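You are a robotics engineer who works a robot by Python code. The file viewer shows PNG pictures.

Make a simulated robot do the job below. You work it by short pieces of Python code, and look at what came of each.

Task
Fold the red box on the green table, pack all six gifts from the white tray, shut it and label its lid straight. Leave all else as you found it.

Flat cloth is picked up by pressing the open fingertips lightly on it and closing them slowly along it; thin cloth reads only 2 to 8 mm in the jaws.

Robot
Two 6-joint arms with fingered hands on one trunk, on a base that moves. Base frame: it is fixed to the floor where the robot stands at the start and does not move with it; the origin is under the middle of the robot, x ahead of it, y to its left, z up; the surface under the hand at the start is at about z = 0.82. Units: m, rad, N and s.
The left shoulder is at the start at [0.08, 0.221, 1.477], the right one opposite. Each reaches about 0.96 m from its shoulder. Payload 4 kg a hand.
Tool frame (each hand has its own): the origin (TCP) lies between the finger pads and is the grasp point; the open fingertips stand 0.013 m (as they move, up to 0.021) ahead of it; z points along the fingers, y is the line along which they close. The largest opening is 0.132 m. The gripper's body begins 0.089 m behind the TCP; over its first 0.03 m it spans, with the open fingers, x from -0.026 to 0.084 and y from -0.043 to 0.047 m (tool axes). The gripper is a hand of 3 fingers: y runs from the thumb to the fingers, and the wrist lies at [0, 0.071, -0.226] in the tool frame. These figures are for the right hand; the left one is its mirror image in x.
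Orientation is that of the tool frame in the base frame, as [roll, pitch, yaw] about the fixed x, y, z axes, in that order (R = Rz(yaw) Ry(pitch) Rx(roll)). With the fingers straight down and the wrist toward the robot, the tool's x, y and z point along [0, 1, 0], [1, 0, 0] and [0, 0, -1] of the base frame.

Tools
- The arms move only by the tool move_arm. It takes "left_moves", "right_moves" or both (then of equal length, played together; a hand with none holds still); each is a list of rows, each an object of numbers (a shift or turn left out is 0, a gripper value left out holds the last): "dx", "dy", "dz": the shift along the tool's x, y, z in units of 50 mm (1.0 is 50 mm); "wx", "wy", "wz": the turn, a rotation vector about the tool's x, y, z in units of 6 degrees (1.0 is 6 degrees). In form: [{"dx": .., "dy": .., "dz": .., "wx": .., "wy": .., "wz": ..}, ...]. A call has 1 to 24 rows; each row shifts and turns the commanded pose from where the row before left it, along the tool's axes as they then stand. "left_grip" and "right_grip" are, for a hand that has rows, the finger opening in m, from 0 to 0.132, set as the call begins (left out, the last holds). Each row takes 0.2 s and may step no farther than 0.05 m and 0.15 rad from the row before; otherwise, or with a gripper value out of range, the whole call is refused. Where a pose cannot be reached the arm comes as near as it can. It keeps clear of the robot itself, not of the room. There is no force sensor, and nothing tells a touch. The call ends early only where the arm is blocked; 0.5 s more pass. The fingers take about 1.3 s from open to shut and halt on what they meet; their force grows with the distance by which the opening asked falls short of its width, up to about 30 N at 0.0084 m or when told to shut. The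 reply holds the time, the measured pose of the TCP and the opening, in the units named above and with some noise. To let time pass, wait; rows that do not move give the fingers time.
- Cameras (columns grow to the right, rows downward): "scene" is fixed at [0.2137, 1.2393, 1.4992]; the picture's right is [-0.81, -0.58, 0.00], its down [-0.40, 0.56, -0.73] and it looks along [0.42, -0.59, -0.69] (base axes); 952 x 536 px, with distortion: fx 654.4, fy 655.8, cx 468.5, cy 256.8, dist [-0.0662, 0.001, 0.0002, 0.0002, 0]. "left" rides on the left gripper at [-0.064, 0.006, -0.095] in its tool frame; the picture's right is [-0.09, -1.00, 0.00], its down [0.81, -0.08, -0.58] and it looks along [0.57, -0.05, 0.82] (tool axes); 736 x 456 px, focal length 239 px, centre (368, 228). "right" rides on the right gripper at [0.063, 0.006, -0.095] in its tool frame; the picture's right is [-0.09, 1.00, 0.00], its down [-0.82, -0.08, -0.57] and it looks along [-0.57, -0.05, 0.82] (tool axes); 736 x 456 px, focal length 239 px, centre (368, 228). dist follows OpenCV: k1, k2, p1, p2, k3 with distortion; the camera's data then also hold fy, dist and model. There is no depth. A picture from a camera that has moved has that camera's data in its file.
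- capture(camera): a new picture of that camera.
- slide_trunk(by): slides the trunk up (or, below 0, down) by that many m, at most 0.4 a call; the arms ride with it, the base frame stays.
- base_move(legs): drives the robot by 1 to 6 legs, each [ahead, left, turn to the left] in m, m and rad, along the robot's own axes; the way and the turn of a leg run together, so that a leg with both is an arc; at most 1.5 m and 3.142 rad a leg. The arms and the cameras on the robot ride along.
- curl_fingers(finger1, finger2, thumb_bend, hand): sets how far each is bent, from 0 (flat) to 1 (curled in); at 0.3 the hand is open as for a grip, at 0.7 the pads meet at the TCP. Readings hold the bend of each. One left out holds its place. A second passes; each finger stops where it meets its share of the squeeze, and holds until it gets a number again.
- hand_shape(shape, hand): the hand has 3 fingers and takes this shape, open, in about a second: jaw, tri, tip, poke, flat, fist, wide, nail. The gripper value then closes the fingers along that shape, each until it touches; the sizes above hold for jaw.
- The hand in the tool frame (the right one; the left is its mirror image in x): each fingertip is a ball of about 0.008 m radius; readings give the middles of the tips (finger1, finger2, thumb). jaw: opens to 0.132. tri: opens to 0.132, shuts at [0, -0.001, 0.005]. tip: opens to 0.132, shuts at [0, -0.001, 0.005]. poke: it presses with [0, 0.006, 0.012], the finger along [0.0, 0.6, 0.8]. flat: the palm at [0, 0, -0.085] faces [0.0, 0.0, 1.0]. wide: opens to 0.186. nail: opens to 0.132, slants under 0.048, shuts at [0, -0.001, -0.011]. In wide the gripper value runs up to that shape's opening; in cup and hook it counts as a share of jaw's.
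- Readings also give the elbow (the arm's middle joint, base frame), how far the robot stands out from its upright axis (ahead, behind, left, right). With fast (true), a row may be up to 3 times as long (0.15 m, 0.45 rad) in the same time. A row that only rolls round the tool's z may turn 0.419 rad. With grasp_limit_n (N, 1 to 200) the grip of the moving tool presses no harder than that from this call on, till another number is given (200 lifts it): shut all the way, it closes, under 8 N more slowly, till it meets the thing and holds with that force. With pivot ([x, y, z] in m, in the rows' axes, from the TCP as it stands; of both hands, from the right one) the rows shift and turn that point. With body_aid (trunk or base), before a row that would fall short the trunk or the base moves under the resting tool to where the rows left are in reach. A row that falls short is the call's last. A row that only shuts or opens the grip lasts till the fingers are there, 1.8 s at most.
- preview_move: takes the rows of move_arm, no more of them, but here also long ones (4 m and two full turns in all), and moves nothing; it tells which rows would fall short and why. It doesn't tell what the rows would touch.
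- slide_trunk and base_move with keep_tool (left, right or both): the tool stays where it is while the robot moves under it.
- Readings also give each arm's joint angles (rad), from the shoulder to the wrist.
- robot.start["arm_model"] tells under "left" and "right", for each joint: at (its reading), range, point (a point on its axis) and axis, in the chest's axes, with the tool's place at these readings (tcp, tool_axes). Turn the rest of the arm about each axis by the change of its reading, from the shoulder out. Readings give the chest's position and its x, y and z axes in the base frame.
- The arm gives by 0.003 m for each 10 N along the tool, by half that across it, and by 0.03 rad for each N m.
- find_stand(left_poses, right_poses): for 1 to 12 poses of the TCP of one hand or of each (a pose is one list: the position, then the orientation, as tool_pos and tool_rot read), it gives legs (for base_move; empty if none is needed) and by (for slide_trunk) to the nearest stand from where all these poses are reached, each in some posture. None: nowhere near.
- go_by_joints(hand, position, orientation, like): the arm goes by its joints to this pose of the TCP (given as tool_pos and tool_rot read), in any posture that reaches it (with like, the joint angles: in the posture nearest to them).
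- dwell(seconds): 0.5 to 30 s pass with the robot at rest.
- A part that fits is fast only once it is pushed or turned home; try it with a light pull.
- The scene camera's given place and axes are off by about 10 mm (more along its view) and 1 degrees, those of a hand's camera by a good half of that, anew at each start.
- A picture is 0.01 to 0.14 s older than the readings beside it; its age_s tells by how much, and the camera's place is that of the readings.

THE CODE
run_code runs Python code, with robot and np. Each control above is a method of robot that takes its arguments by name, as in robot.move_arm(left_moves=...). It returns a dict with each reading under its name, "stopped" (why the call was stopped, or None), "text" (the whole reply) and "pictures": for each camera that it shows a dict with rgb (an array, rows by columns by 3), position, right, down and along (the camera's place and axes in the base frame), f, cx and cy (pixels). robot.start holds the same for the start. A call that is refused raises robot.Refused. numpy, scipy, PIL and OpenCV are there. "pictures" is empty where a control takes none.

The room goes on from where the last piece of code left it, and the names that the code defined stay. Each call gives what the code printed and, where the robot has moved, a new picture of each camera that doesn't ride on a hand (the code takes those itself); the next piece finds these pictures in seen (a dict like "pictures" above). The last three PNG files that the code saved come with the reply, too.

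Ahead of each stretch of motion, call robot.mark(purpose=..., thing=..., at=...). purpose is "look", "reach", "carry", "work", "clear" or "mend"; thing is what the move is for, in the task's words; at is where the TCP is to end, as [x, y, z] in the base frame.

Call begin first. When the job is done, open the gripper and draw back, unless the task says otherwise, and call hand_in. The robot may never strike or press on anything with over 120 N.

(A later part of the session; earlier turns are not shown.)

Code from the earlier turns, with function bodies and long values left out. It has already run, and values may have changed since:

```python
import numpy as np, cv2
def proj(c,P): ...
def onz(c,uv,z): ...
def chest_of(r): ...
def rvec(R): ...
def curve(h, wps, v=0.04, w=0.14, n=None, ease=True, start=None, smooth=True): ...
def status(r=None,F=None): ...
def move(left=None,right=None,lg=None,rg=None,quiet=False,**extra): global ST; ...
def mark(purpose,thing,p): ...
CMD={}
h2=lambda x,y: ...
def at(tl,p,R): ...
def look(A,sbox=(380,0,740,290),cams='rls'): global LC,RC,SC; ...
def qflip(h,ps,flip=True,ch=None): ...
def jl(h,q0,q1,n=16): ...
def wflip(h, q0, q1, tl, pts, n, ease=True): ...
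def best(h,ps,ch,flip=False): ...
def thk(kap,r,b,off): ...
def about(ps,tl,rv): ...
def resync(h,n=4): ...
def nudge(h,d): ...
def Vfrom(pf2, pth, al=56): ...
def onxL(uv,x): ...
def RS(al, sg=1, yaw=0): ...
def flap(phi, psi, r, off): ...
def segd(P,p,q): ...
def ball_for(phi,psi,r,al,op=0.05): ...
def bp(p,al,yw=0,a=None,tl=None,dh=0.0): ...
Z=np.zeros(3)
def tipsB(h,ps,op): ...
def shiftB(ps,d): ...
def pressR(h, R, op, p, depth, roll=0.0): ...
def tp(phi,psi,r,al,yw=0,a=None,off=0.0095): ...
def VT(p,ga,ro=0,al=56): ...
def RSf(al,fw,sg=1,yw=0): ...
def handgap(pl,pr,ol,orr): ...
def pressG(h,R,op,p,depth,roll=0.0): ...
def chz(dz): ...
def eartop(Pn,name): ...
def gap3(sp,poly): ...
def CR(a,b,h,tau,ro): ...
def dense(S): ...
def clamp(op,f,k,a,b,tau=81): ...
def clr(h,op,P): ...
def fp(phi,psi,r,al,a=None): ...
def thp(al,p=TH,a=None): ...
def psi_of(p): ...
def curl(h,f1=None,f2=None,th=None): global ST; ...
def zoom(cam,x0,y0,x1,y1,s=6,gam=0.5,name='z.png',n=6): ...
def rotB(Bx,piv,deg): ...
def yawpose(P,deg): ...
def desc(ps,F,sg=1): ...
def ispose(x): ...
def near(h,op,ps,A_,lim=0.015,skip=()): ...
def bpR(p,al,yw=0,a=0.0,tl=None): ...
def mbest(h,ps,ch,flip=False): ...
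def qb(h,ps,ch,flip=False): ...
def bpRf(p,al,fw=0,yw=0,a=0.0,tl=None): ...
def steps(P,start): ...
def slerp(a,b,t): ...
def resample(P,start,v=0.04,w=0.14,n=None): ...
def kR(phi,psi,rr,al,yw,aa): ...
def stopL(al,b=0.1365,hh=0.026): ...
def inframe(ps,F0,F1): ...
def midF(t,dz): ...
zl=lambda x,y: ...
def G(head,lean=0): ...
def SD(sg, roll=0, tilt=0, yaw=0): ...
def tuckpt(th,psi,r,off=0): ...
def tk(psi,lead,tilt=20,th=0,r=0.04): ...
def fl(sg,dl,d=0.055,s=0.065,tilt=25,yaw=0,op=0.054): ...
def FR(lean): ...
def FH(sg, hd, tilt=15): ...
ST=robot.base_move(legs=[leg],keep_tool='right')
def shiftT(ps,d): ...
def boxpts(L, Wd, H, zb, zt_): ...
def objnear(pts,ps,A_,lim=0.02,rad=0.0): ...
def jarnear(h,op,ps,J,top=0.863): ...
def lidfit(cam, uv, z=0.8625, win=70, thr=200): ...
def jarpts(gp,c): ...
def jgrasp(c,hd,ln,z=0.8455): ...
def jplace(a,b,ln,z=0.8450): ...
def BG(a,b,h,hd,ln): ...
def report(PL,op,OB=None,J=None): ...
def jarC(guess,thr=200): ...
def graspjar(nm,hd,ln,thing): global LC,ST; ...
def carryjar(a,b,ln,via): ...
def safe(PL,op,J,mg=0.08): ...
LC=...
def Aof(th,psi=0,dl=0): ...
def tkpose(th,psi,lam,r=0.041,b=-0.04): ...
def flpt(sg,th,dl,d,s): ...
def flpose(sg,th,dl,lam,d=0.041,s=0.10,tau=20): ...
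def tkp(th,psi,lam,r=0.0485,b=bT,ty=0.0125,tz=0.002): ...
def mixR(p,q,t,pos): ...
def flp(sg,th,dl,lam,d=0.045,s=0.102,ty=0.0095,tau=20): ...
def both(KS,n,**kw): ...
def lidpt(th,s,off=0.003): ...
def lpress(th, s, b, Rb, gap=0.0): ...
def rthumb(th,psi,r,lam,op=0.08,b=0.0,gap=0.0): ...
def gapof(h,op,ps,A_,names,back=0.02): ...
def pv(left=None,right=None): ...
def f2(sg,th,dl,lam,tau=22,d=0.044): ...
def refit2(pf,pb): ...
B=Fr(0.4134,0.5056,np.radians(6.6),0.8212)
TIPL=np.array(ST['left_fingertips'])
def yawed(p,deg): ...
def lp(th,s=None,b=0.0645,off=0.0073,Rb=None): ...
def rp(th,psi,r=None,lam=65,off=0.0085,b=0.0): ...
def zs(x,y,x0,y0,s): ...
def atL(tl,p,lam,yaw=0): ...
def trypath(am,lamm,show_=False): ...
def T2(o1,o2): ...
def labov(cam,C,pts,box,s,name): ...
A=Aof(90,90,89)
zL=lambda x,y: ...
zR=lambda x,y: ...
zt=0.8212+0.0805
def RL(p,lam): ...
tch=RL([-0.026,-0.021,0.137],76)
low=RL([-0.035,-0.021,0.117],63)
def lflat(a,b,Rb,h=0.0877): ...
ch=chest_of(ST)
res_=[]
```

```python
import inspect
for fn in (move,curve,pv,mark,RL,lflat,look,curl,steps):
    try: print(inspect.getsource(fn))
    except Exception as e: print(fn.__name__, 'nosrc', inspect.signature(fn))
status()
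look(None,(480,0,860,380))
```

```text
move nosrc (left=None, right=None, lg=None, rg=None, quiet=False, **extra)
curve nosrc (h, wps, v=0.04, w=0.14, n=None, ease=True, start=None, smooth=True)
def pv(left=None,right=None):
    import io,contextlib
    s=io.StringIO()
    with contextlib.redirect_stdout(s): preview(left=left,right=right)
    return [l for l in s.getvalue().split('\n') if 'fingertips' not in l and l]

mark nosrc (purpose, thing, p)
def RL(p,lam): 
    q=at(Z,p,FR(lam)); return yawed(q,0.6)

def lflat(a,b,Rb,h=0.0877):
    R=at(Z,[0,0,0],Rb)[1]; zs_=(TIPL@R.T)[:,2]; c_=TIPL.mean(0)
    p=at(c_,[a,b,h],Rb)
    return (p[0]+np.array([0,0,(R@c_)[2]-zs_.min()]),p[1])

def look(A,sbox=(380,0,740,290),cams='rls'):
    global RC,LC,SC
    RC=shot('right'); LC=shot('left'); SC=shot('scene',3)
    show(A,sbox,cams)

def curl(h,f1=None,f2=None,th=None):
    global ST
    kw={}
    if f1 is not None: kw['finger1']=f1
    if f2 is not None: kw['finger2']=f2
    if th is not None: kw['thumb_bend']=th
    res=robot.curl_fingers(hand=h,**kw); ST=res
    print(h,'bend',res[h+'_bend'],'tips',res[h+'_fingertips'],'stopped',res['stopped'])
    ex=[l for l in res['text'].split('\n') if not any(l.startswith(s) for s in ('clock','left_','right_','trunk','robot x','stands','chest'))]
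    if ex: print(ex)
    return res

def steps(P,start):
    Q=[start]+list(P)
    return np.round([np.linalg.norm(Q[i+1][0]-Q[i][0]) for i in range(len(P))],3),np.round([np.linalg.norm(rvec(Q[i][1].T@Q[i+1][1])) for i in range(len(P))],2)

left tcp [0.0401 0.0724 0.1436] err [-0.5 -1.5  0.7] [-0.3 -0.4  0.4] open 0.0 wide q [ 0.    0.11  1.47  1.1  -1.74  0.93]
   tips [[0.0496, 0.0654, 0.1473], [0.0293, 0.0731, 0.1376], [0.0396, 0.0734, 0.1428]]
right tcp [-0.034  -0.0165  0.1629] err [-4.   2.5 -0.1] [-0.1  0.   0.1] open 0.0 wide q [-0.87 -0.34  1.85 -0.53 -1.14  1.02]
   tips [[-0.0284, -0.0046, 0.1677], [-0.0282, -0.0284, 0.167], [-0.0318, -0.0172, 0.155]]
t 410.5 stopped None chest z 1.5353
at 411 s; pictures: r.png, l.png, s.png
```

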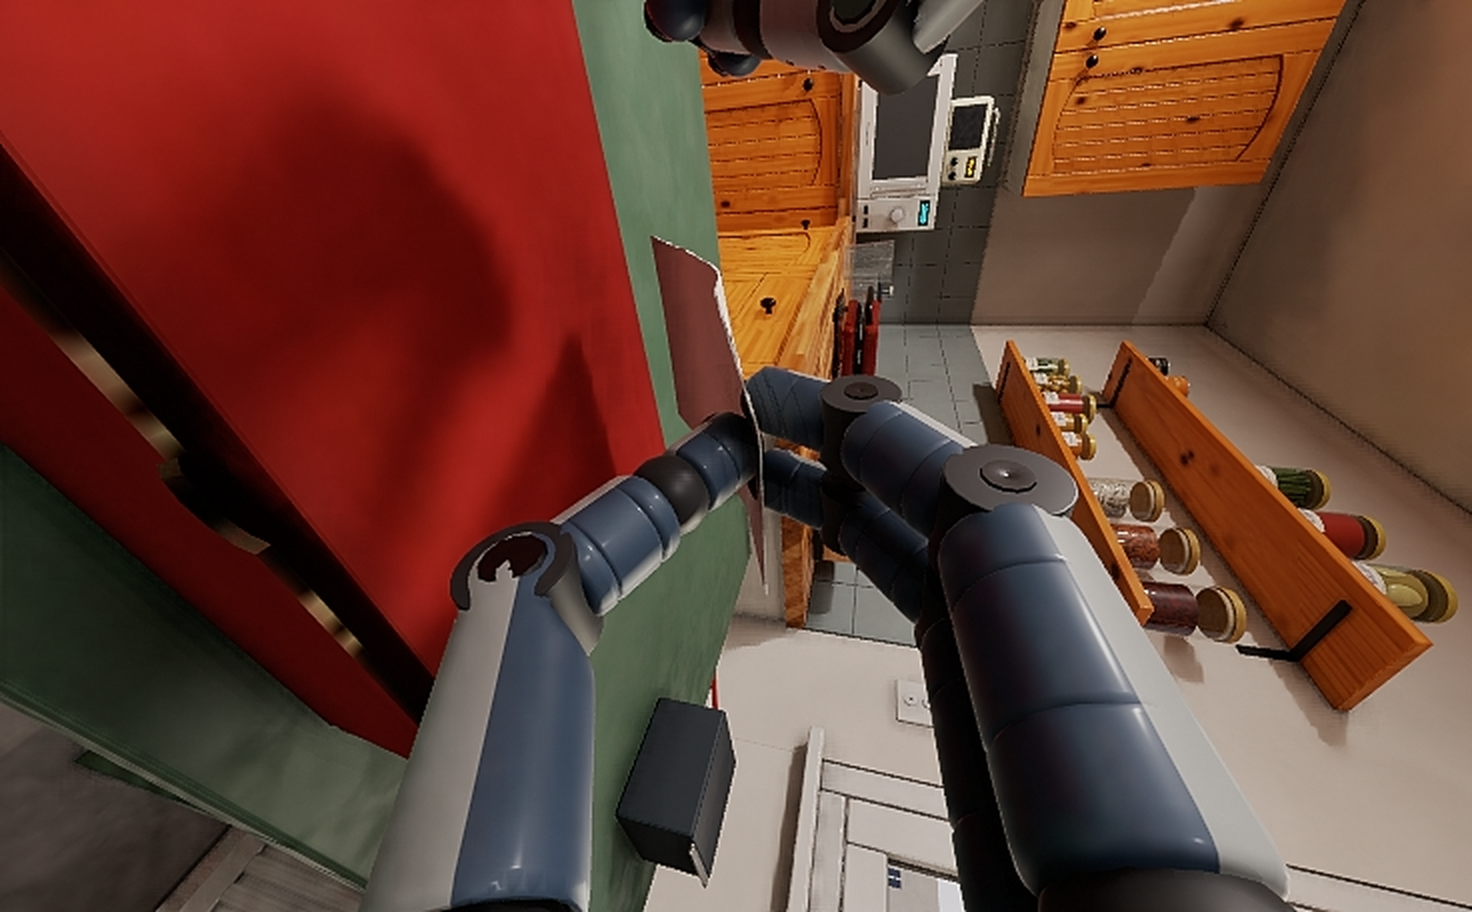

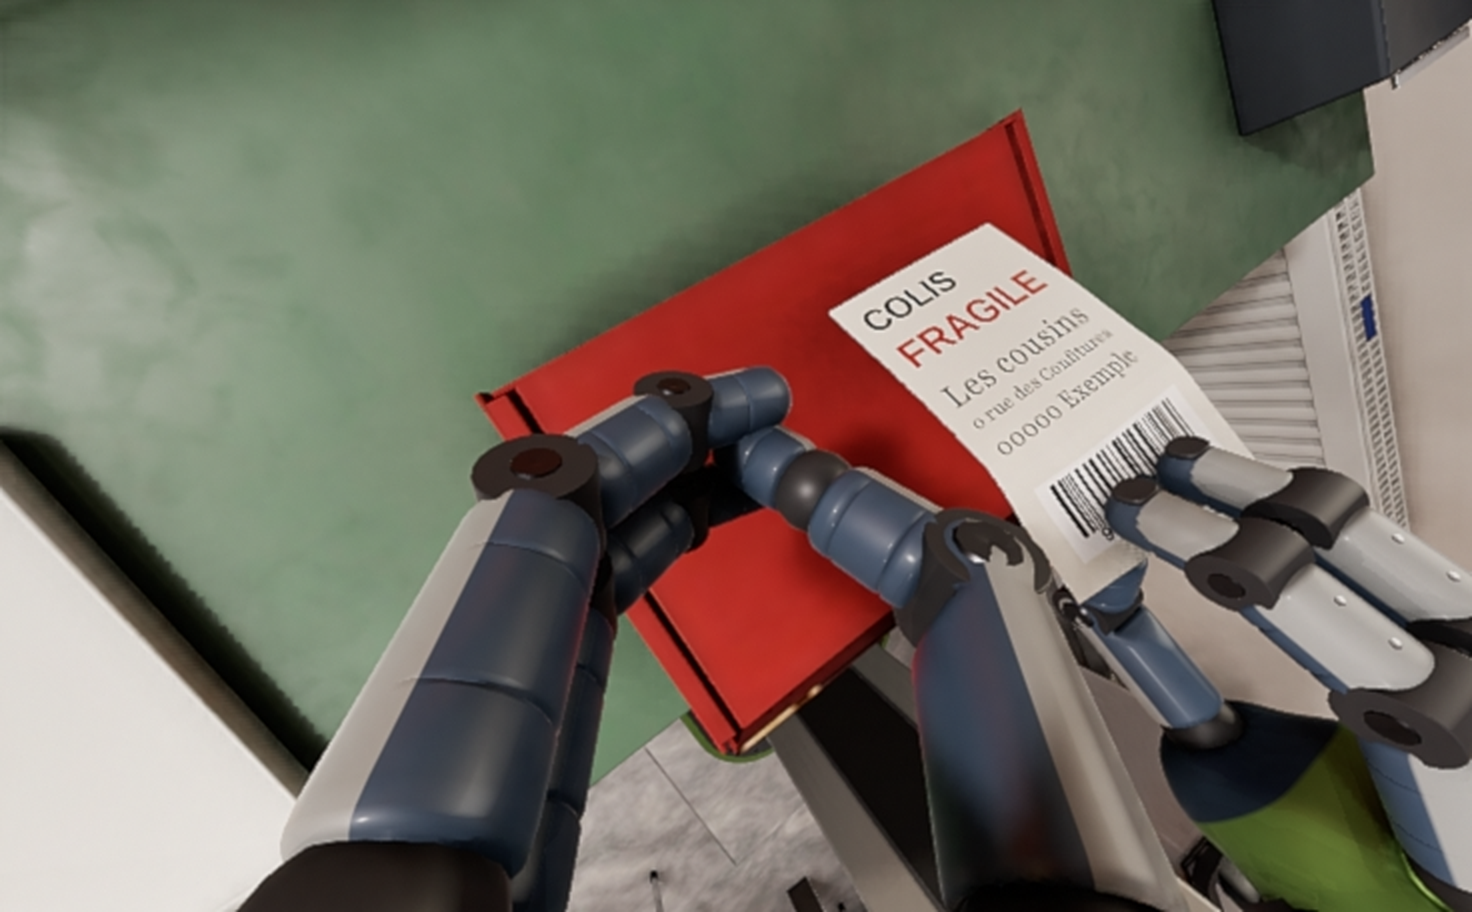

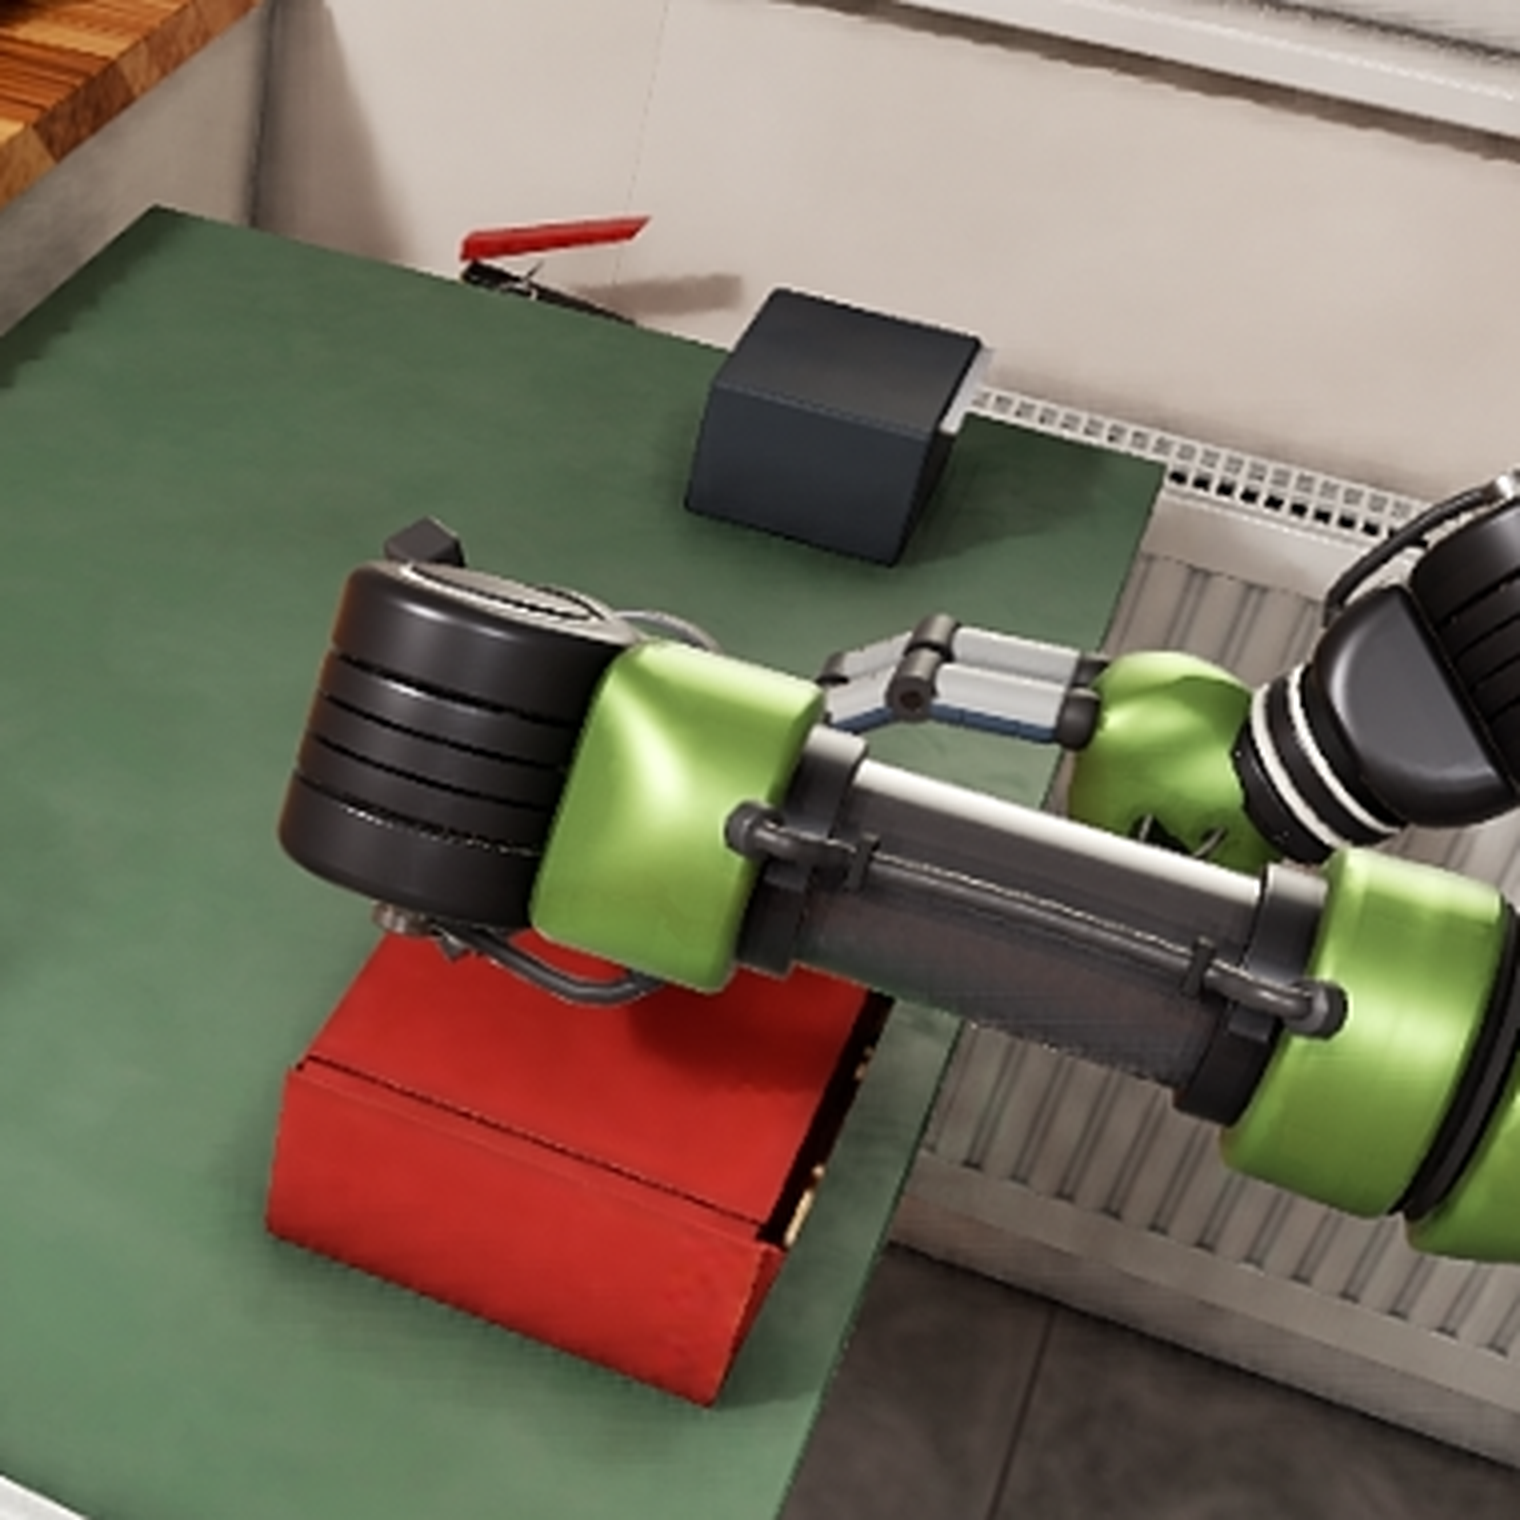

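```python
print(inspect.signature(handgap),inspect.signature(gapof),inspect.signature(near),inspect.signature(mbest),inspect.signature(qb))
for bb in (-0.021,-0.01,0.0):
    t_=RL([-0.026,bb,0.137],76); l_=RL([-0.035,bb,0.117],63)
    P=curve('right',[t_,l_],v=0.02,w=0.08)
    print(bb,len(P),pv(right=P))
    print('  qb',qb('right',l_,chest_of(ST)))
    for Rb in (SD(1,-45,45,65),SD(1,-28,65,65)):
        pl=lflat(0.042,bb+0.003,Rb)
        print('  gap',handgap(pl,l_,0,0),qb('left',pl,chest_of(ST)))
```

```text
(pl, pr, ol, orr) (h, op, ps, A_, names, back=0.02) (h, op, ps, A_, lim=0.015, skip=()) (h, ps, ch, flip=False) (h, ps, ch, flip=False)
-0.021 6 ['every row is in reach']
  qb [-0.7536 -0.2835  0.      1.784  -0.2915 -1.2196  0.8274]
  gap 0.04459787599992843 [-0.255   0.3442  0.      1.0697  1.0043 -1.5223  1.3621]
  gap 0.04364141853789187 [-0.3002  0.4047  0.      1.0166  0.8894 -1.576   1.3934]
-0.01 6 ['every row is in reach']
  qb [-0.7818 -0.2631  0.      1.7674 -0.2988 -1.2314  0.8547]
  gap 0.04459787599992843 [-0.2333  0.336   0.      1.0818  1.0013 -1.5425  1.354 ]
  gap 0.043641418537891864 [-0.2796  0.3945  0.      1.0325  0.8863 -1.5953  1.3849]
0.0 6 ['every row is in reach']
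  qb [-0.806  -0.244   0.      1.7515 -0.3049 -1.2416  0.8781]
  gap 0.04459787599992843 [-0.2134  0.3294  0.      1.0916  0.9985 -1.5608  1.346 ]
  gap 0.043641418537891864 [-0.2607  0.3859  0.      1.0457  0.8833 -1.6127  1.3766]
at 411 s; pictures: scene
```

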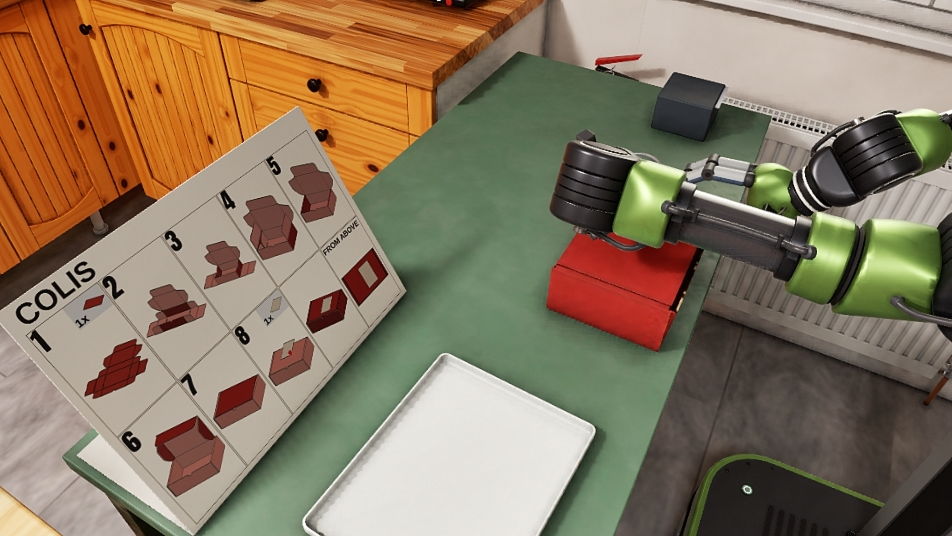

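```python
import cv2
from PIL import Image
im=SC['rgb'] if isinstance(SC,dict) else SC.rgb
print(type(SC), im.shape)
src=np.float32([[3,308],[298,107],[403,293],[195,528]])
W,H=1500,1000
M=cv2.getPerspectiveTransform(src,np.float32([[0,0],[W,0],[W,H],[0,H]]))
out=cv2.warpPerspective(np.asarray(im).astype(np.uint8),M,(W,H),flags=cv2.INTER_CUBIC)
Image.fromarray(out).save('card.png')
```

```text
<class 'dict'> (536, 952, 3)
at 411 s; pictures: card.png
```

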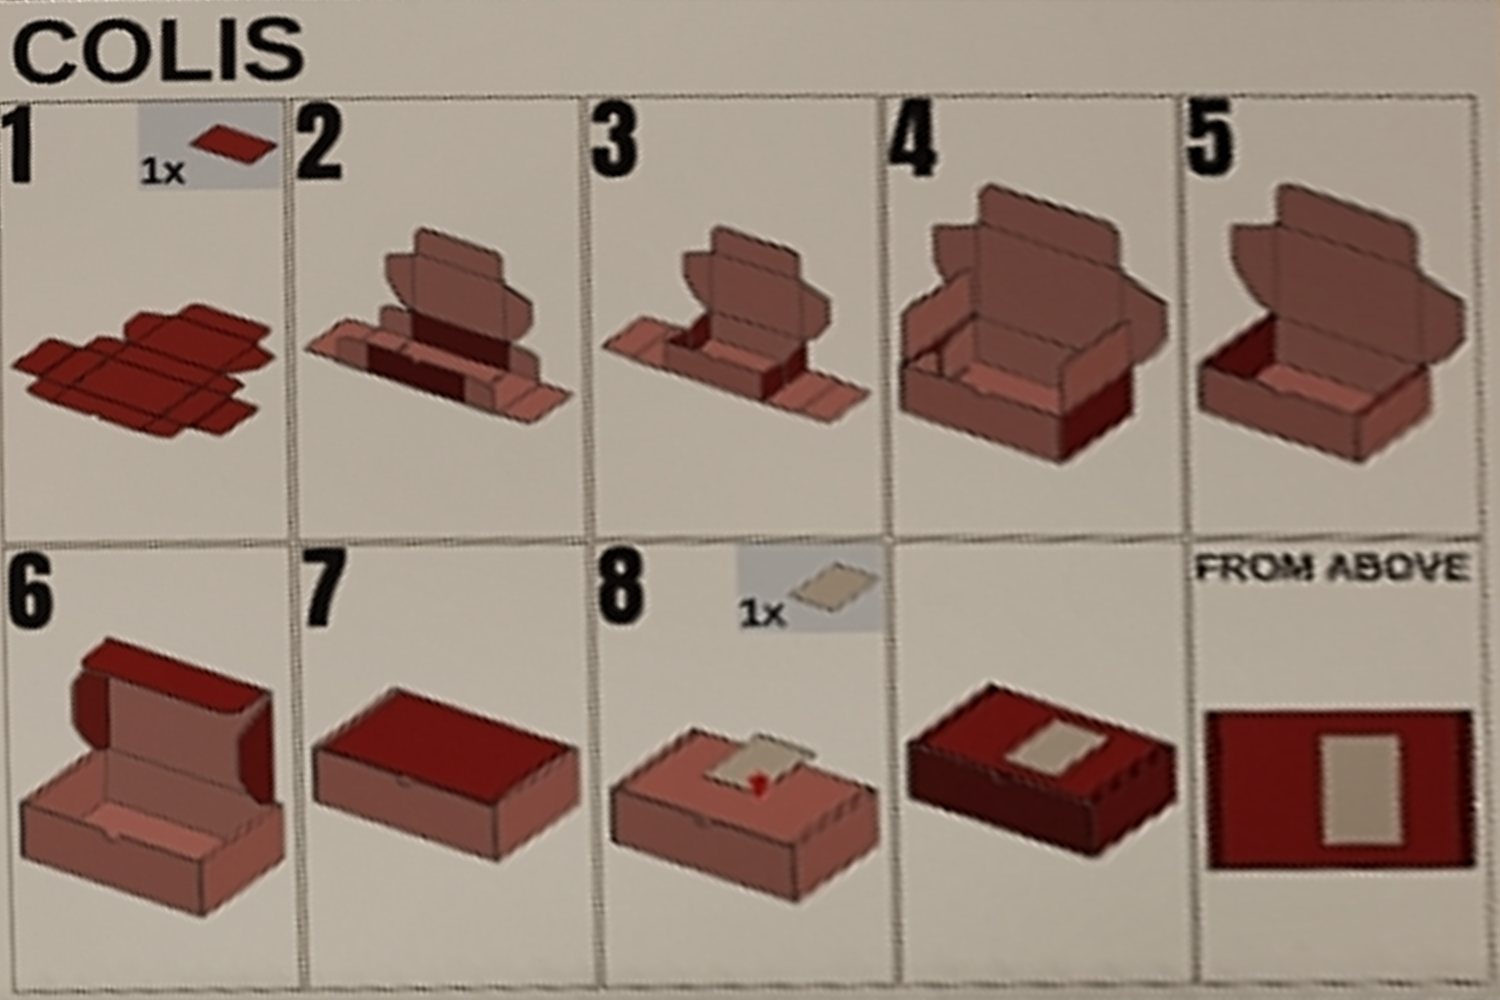

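```python
mark('carry','label',low[0])
P=curve('right',[tch],v=0.012,w=0.08)
print(len(P),pv(right=P))
move(right=P)
look(None,(480,0,860,380),'rl')
```

```text
4 ['every row is in reach']
left tcp [0.0402 0.0723 0.1435] err [-0.4 -1.7  0.6] [-0.3 -0.4  0.4] open 0.0 wide q [ 0.    0.11  1.47  1.1  -1.74  0.93]
   tips [[0.0497, 0.0653, 0.1472], [0.0294, 0.073, 0.1375], [0.0397, 0.0733, 0.1427]]
right tcp [-0.0271 -0.021   0.139 ] err [-1.1 -0.   2. ] [-0.   0.1  0.3] open 0.0 wide q [-0.84 -0.33  1.76 -0.53 -1.05  1.02]
   tips [[-0.0216, -0.009, 0.1438], [-0.0211, -0.0328, 0.1431], [-0.0248, -0.0217, 0.1311]]
t 411.7 stopped None chest z 1.5353
at 412 s; pictures: scene, r.png, l.png
```

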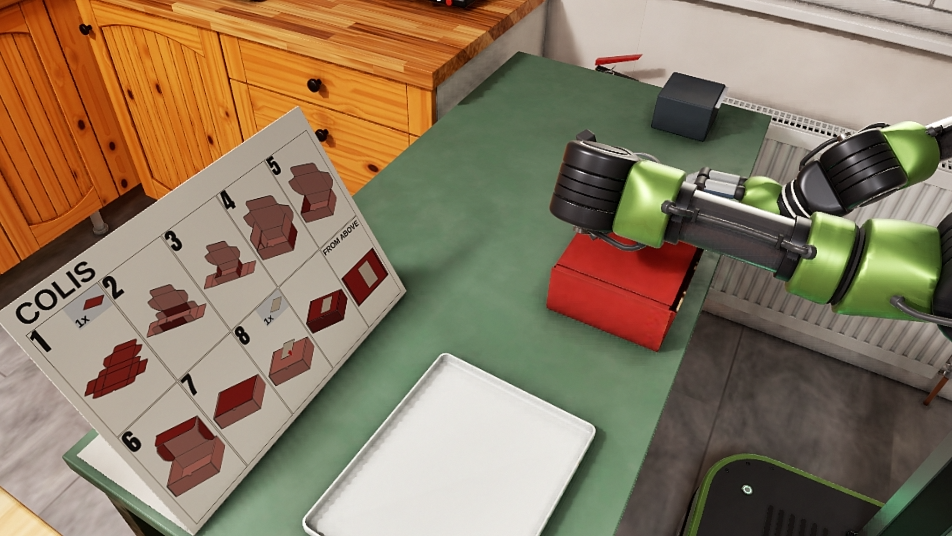

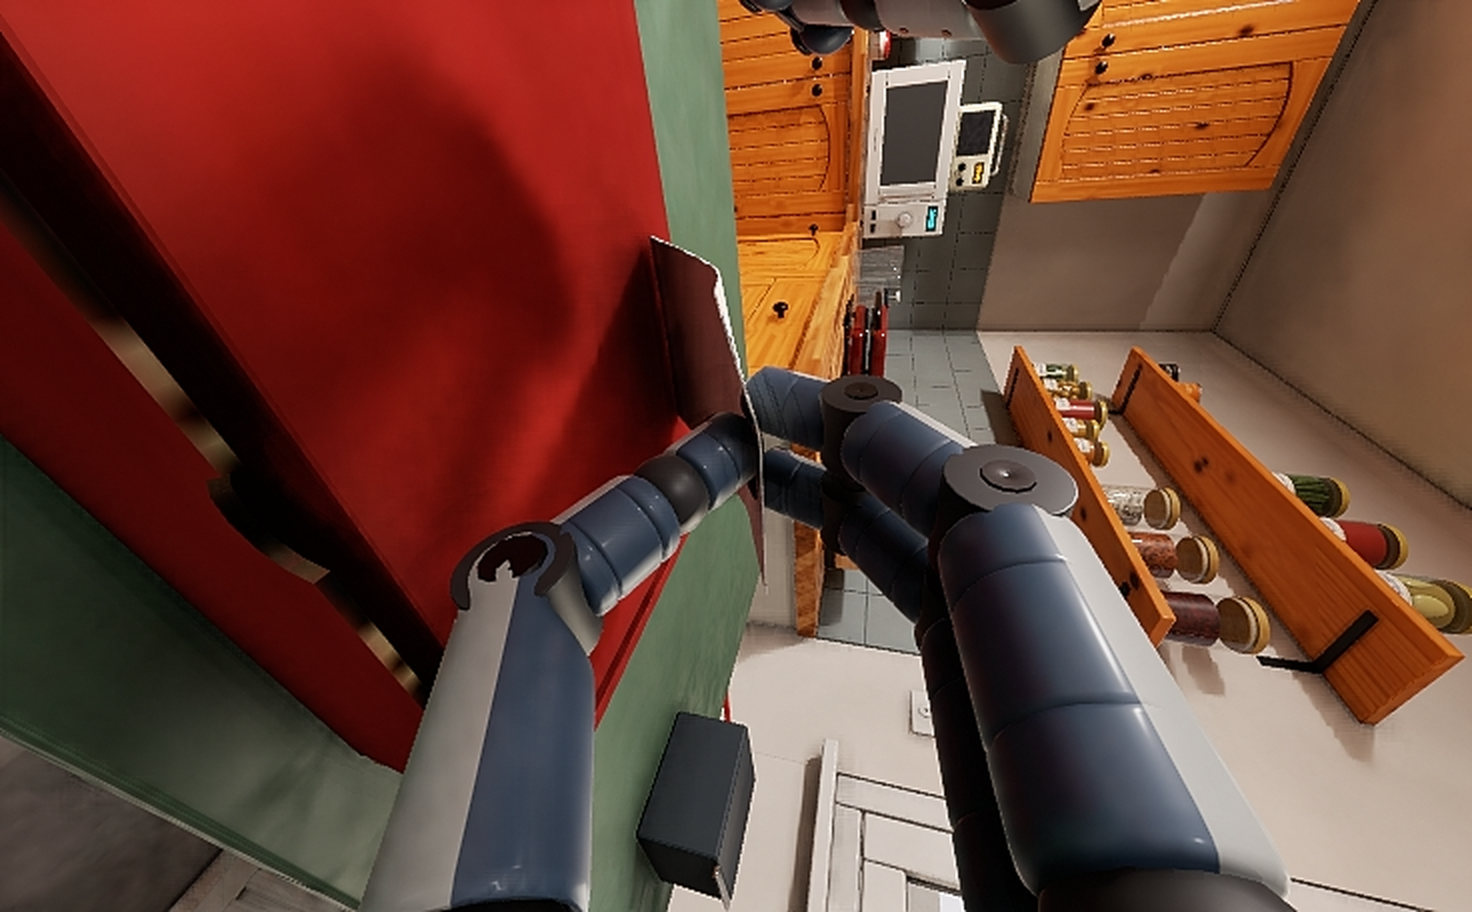

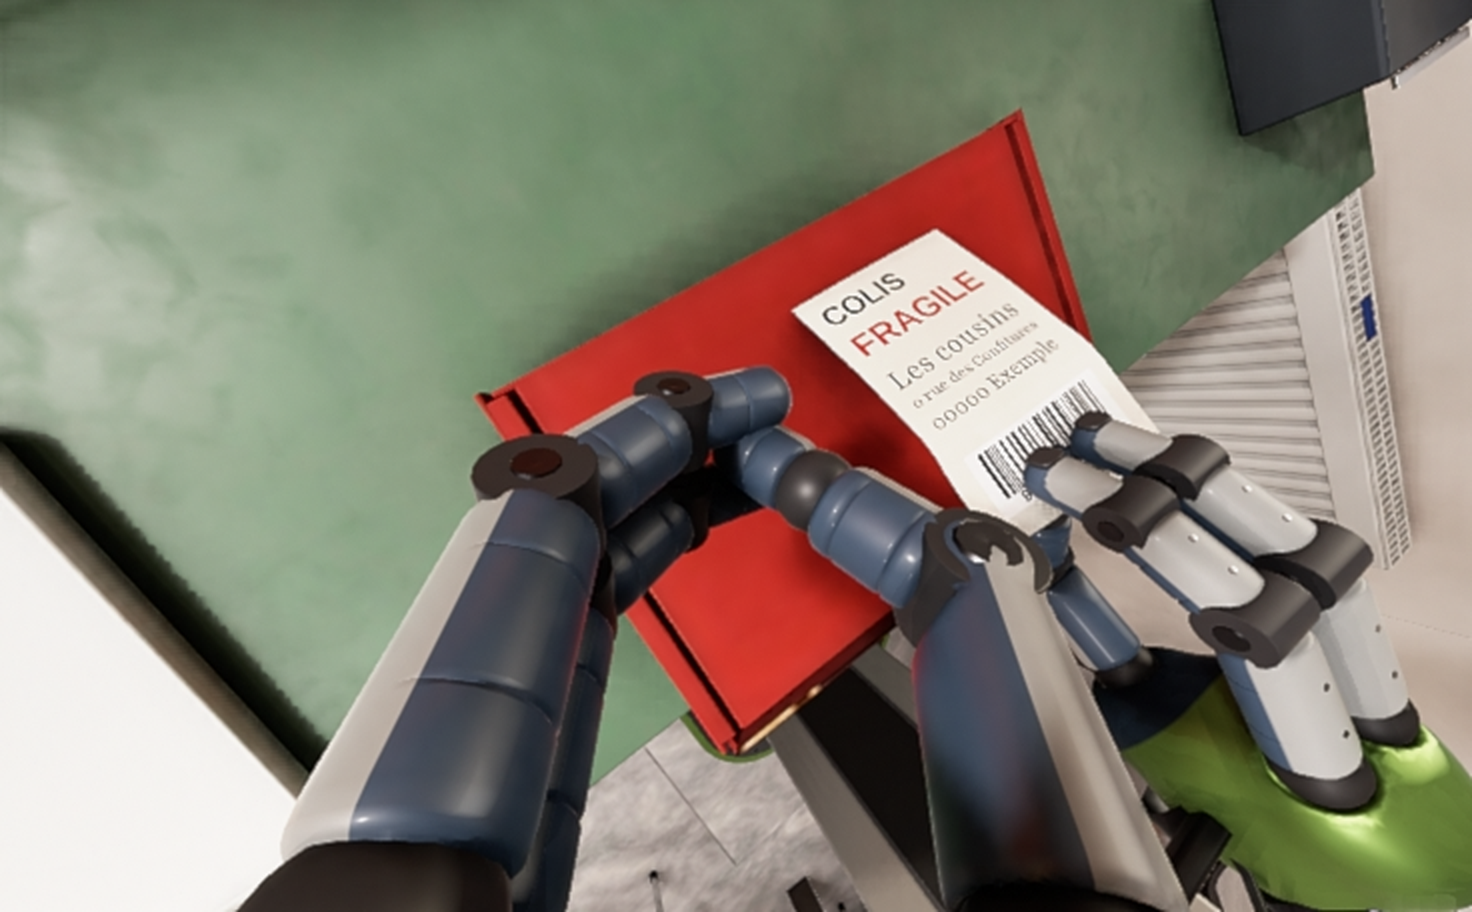

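```python
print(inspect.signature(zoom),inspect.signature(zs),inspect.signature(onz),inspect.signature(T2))
def tb(p): 
    return np.round(B.inv(p),4) if hasattr(B,'inv') else p
print([m for m in dir(B) if not m.startswith('_')])
print('FL',T2((LC,h2(792,311)),(RC,h2(651,237))))
print('FR',T2((LC,h2(936,229)),(RC,h2(679,415))))
zoom(LC,380,40,580,200,7,1.0,'z1.png')
```

```text
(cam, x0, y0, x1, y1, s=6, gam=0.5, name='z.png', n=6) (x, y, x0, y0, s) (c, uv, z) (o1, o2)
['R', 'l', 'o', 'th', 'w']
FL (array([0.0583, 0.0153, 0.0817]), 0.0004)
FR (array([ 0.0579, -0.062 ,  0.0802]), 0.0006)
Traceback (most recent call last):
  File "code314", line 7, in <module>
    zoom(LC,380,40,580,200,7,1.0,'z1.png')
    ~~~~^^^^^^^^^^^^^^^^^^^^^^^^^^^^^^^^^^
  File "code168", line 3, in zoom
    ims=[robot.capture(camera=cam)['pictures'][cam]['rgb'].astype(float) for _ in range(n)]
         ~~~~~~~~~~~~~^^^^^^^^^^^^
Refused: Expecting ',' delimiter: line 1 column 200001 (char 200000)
at 412 s; pictures: none, as the robot has not moved
```

```python
RbP=SD(1,-28,65,65)
lh=lflat(0.042,-0.016,RbP,h=0.108)
PL=curve('left',[lh],v=0.03,w=0.1,n=8)
PR=curve('right',[low],v=0.012,w=0.06,n=8)
print(steps(PL,CMD['left']),steps(PR,CMD['right']))
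print([round(handgap(a_,b_,0,0),3) for a_,b_ in zip(PL,PR)])
print([near('left',0,p_,A,0.02) for p_ in PL[-2:]])
print([near('right',0,p_,A,0.02) for p_ in PR[-2:]])
print(pv(left=PL,right=PR))
print([np.round(B.l((p_[0]+TIPL@p_[1].T)),3) for p_ in PL[-4:]])
```

```text
(array([0.007, 0.014, 0.014, 0.014, 0.014, 0.014, 0.014, 0.007]), array([0.04, 0.07, 0.07, 0.07, 0.07, 0.07, 0.07, 0.04])) (array([0.002, 0.003, 0.003, 0.003, 0.003, 0.003, 0.003, 0.002]), array([0.02, 0.03, 0.03, 0.03, 0.03, 0.03, 0.03, 0.02]))
[np.float64(0.061), np.float64(0.052), np.float64(0.045), np.float64(0.04), np.float64(0.039), np.float64(0.042), np.float64(0.044), np.float64(0.045)]
[['lid:f2@0 15'], ['lid:f1@0 13']]
[['front:th@60 12', 'lid:th@49 8', 'tuck:th@52 11'], ['front:th@56 11', 'lid:th@33 7', 'tuck:th@49 10']]
['every row is in reach']
[array([[0.053, 0.011, 0.122],
       [0.03 , 0.018, 0.118],
       [0.042, 0.018, 0.122]]), array([[ 0.053, -0.002,  0.116],
       [ 0.03 ,  0.006,  0.114],
       [ 0.042,  0.005,  0.117]]), array([[ 0.053, -0.014,  0.111],
       [ 0.03 , -0.007,  0.11 ],
       [ 0.042, -0.008,  0.113]]), array([[ 0.053, -0.021,  0.108],
       [ 0.03 , -0.013,  0.108],
       [ 0.042, -0.014,  0.111]])]
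at 412 s; pictures: scene
```

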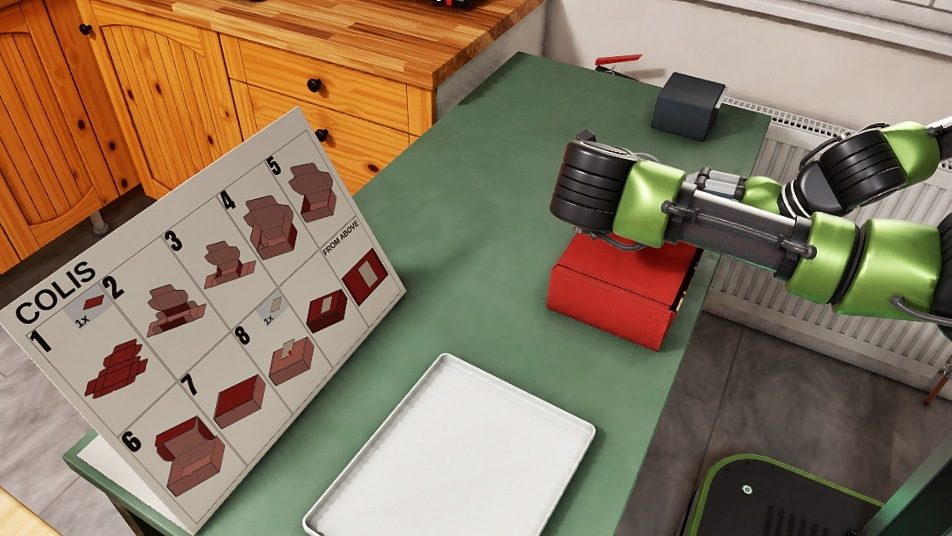

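```python
lm=PL[3]
PL1=curve('left',[lm],v=0.03,w=0.1,n=8)
print(pv(left=PL1,right=PR))
mark('carry','label',low[0])
move(left=PL1,right=PR)
look(None,(480,0,860,380),'rl')
```

```text
['every row is in reach']
left tcp [0.041  0.0299 0.1258] err [-0.8  0.5 -1. ] [-0.2 -0.4  0.3] open 0.0 wide q [-0.16  0.21  1.37  0.99 -1.67  1.22]
   tips [[0.0512, 0.023, 0.1263], [0.0292, 0.031, 0.1223], [0.0404, 0.031, 0.1253]]
right tcp [-0.036  -0.0203  0.1163] err [-1.   0.7 -0.7] [-0.   0.2  0.2] open 0.0 wide q [-0.77 -0.3   1.8  -0.3  -1.23  0.84]
   tips [[-0.0296, -0.0083, 0.1197], [-0.0292, -0.0321, 0.119], [-0.0356, -0.021, 0.1081]]
t 413.8 stopped None chest z 1.5353
at 414 s; pictures: scene, r.png, l.png
```

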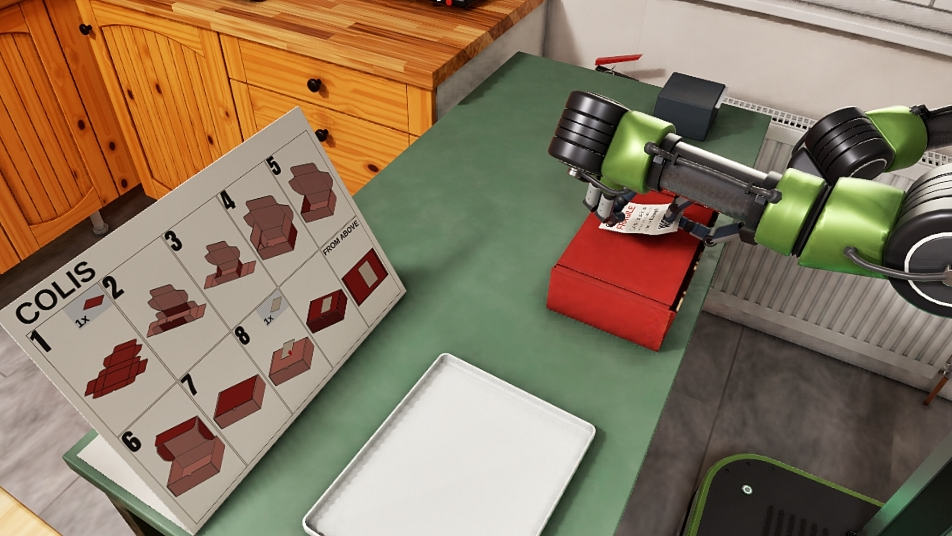

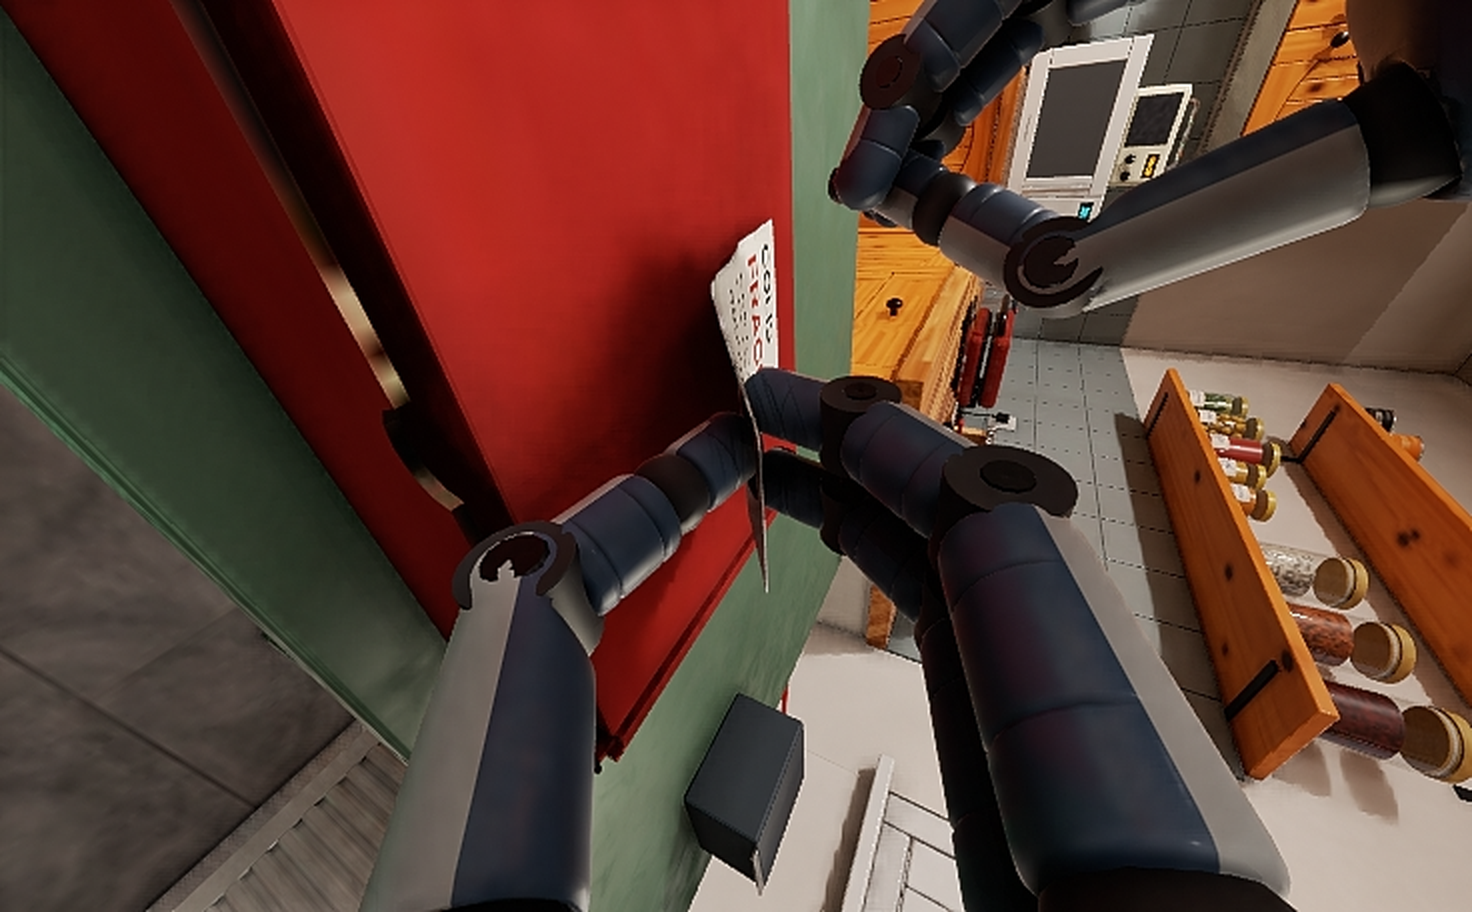

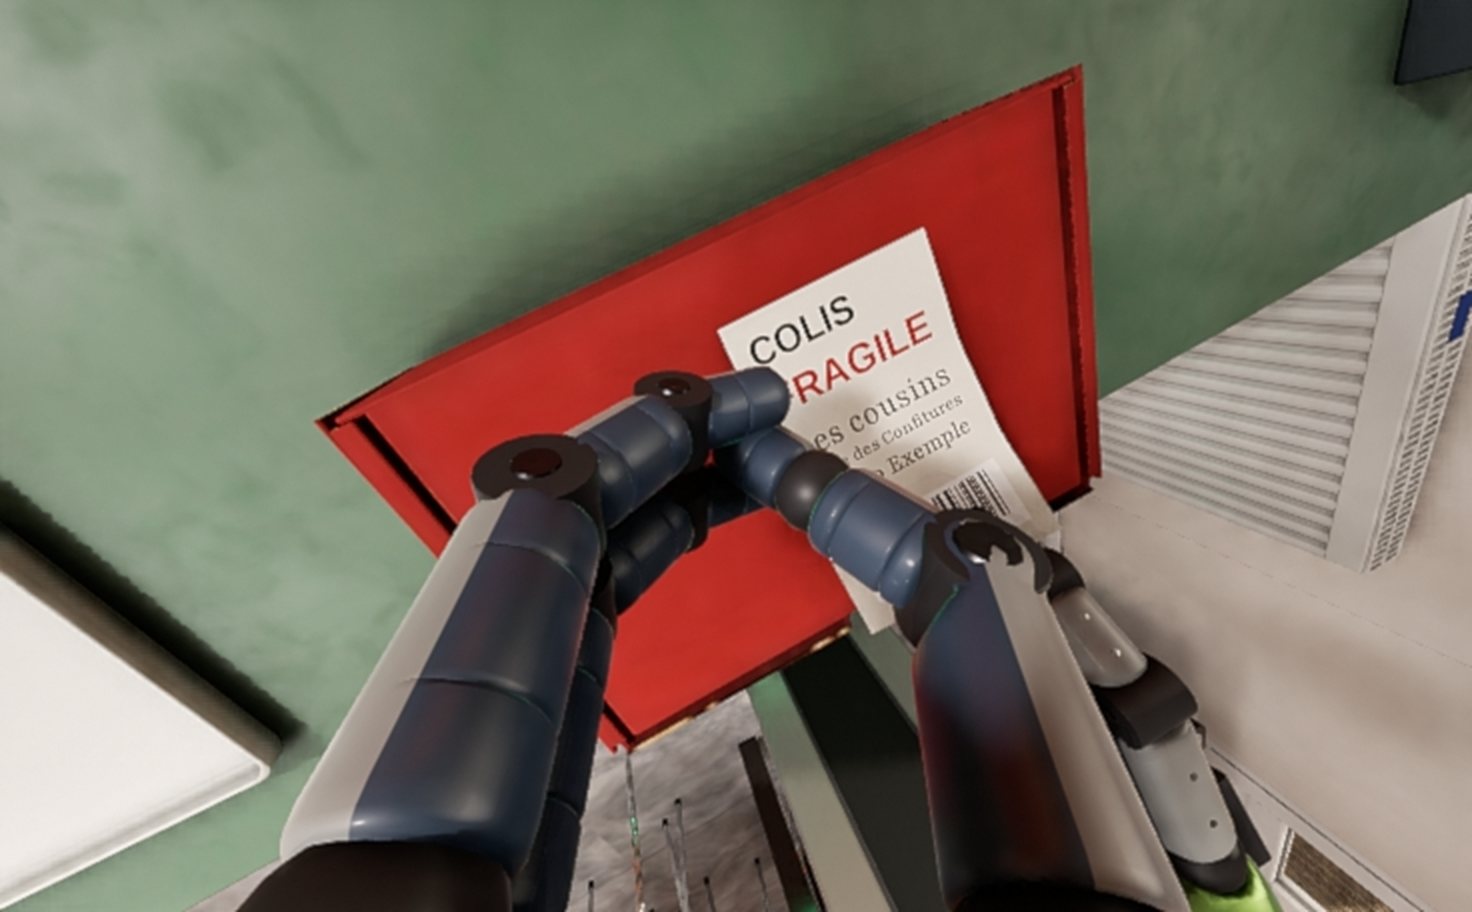

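```python
zt=0.8212+0.081
def LB(cam,x,y,z=zt): return np.round(B.l(onz(cam,h2(x,y),z)),4)
print('FL tri',T2((LC,h2(717,329)),(RC,h2(773,219))))
for n_,p_ in dict(FL=(717,329),FR=(923,227),mid=(960,340),hingeL=(362,416),hingeR=(1055,88),boxBL=(315,422),boxBR=(1081,65),frontR=(1080,487),frontL=(633,745)).items():
    print(n_,LB(LC,*p_))
print('kinkL',LB(RC,737,241),LB(RC,773,219))
# top view of the lid from the left camera
def topview(cam,name,z=zt,s=5000,a0=-0.11,a1=0.11,b0=-0.15,b1=0.15):
    aa,bb=np.meshgrid(np.arange(a1,a0,-1/s),np.arange(b1,b0,-1/s),indexing='ij')
    Pw=B.w(np.stack([aa.ravel(),bb.ravel(),np.full(aa.size,z-0.8212)],1))
    uv=np.array(proj(cam,Pw)).reshape(aa.shape+(2,)).astype(np.float32)
    out=cv2.remap(np.asarray(cam['rgb']).astype(np.uint8),uv[...,0],uv[...,1],cv2.INTER_CUBIC)
    Image.fromarray(out).save(name); return out
try:
    o=topview(LC,'tv.png')
except Exception as e: print('err',e)
```

```text
FL tri (array([0.0606, 0.0164, 0.0816]), 0.0004)
FL [0.0605 0.0167 0.081 ]
FR [ 0.0611 -0.0585  0.081 ]
mid [ 0.0188 -0.0644  0.081 ]
hingeL [0.081  0.1157 0.081 ]
hingeR [ 0.0821 -0.1125  0.081 ]
boxBL [0.0845 0.126  0.081 ]
boxBR [ 0.085  -0.1228  0.081 ]
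frontR [-0.0767 -0.1114  0.081 ]
frontL [-0.0792  0.1177  0.081 ]
kinkL [0.0318 0.0138 0.081 ] [0.0621 0.0157 0.081 ]
at 414 s; pictures: tv.png
```

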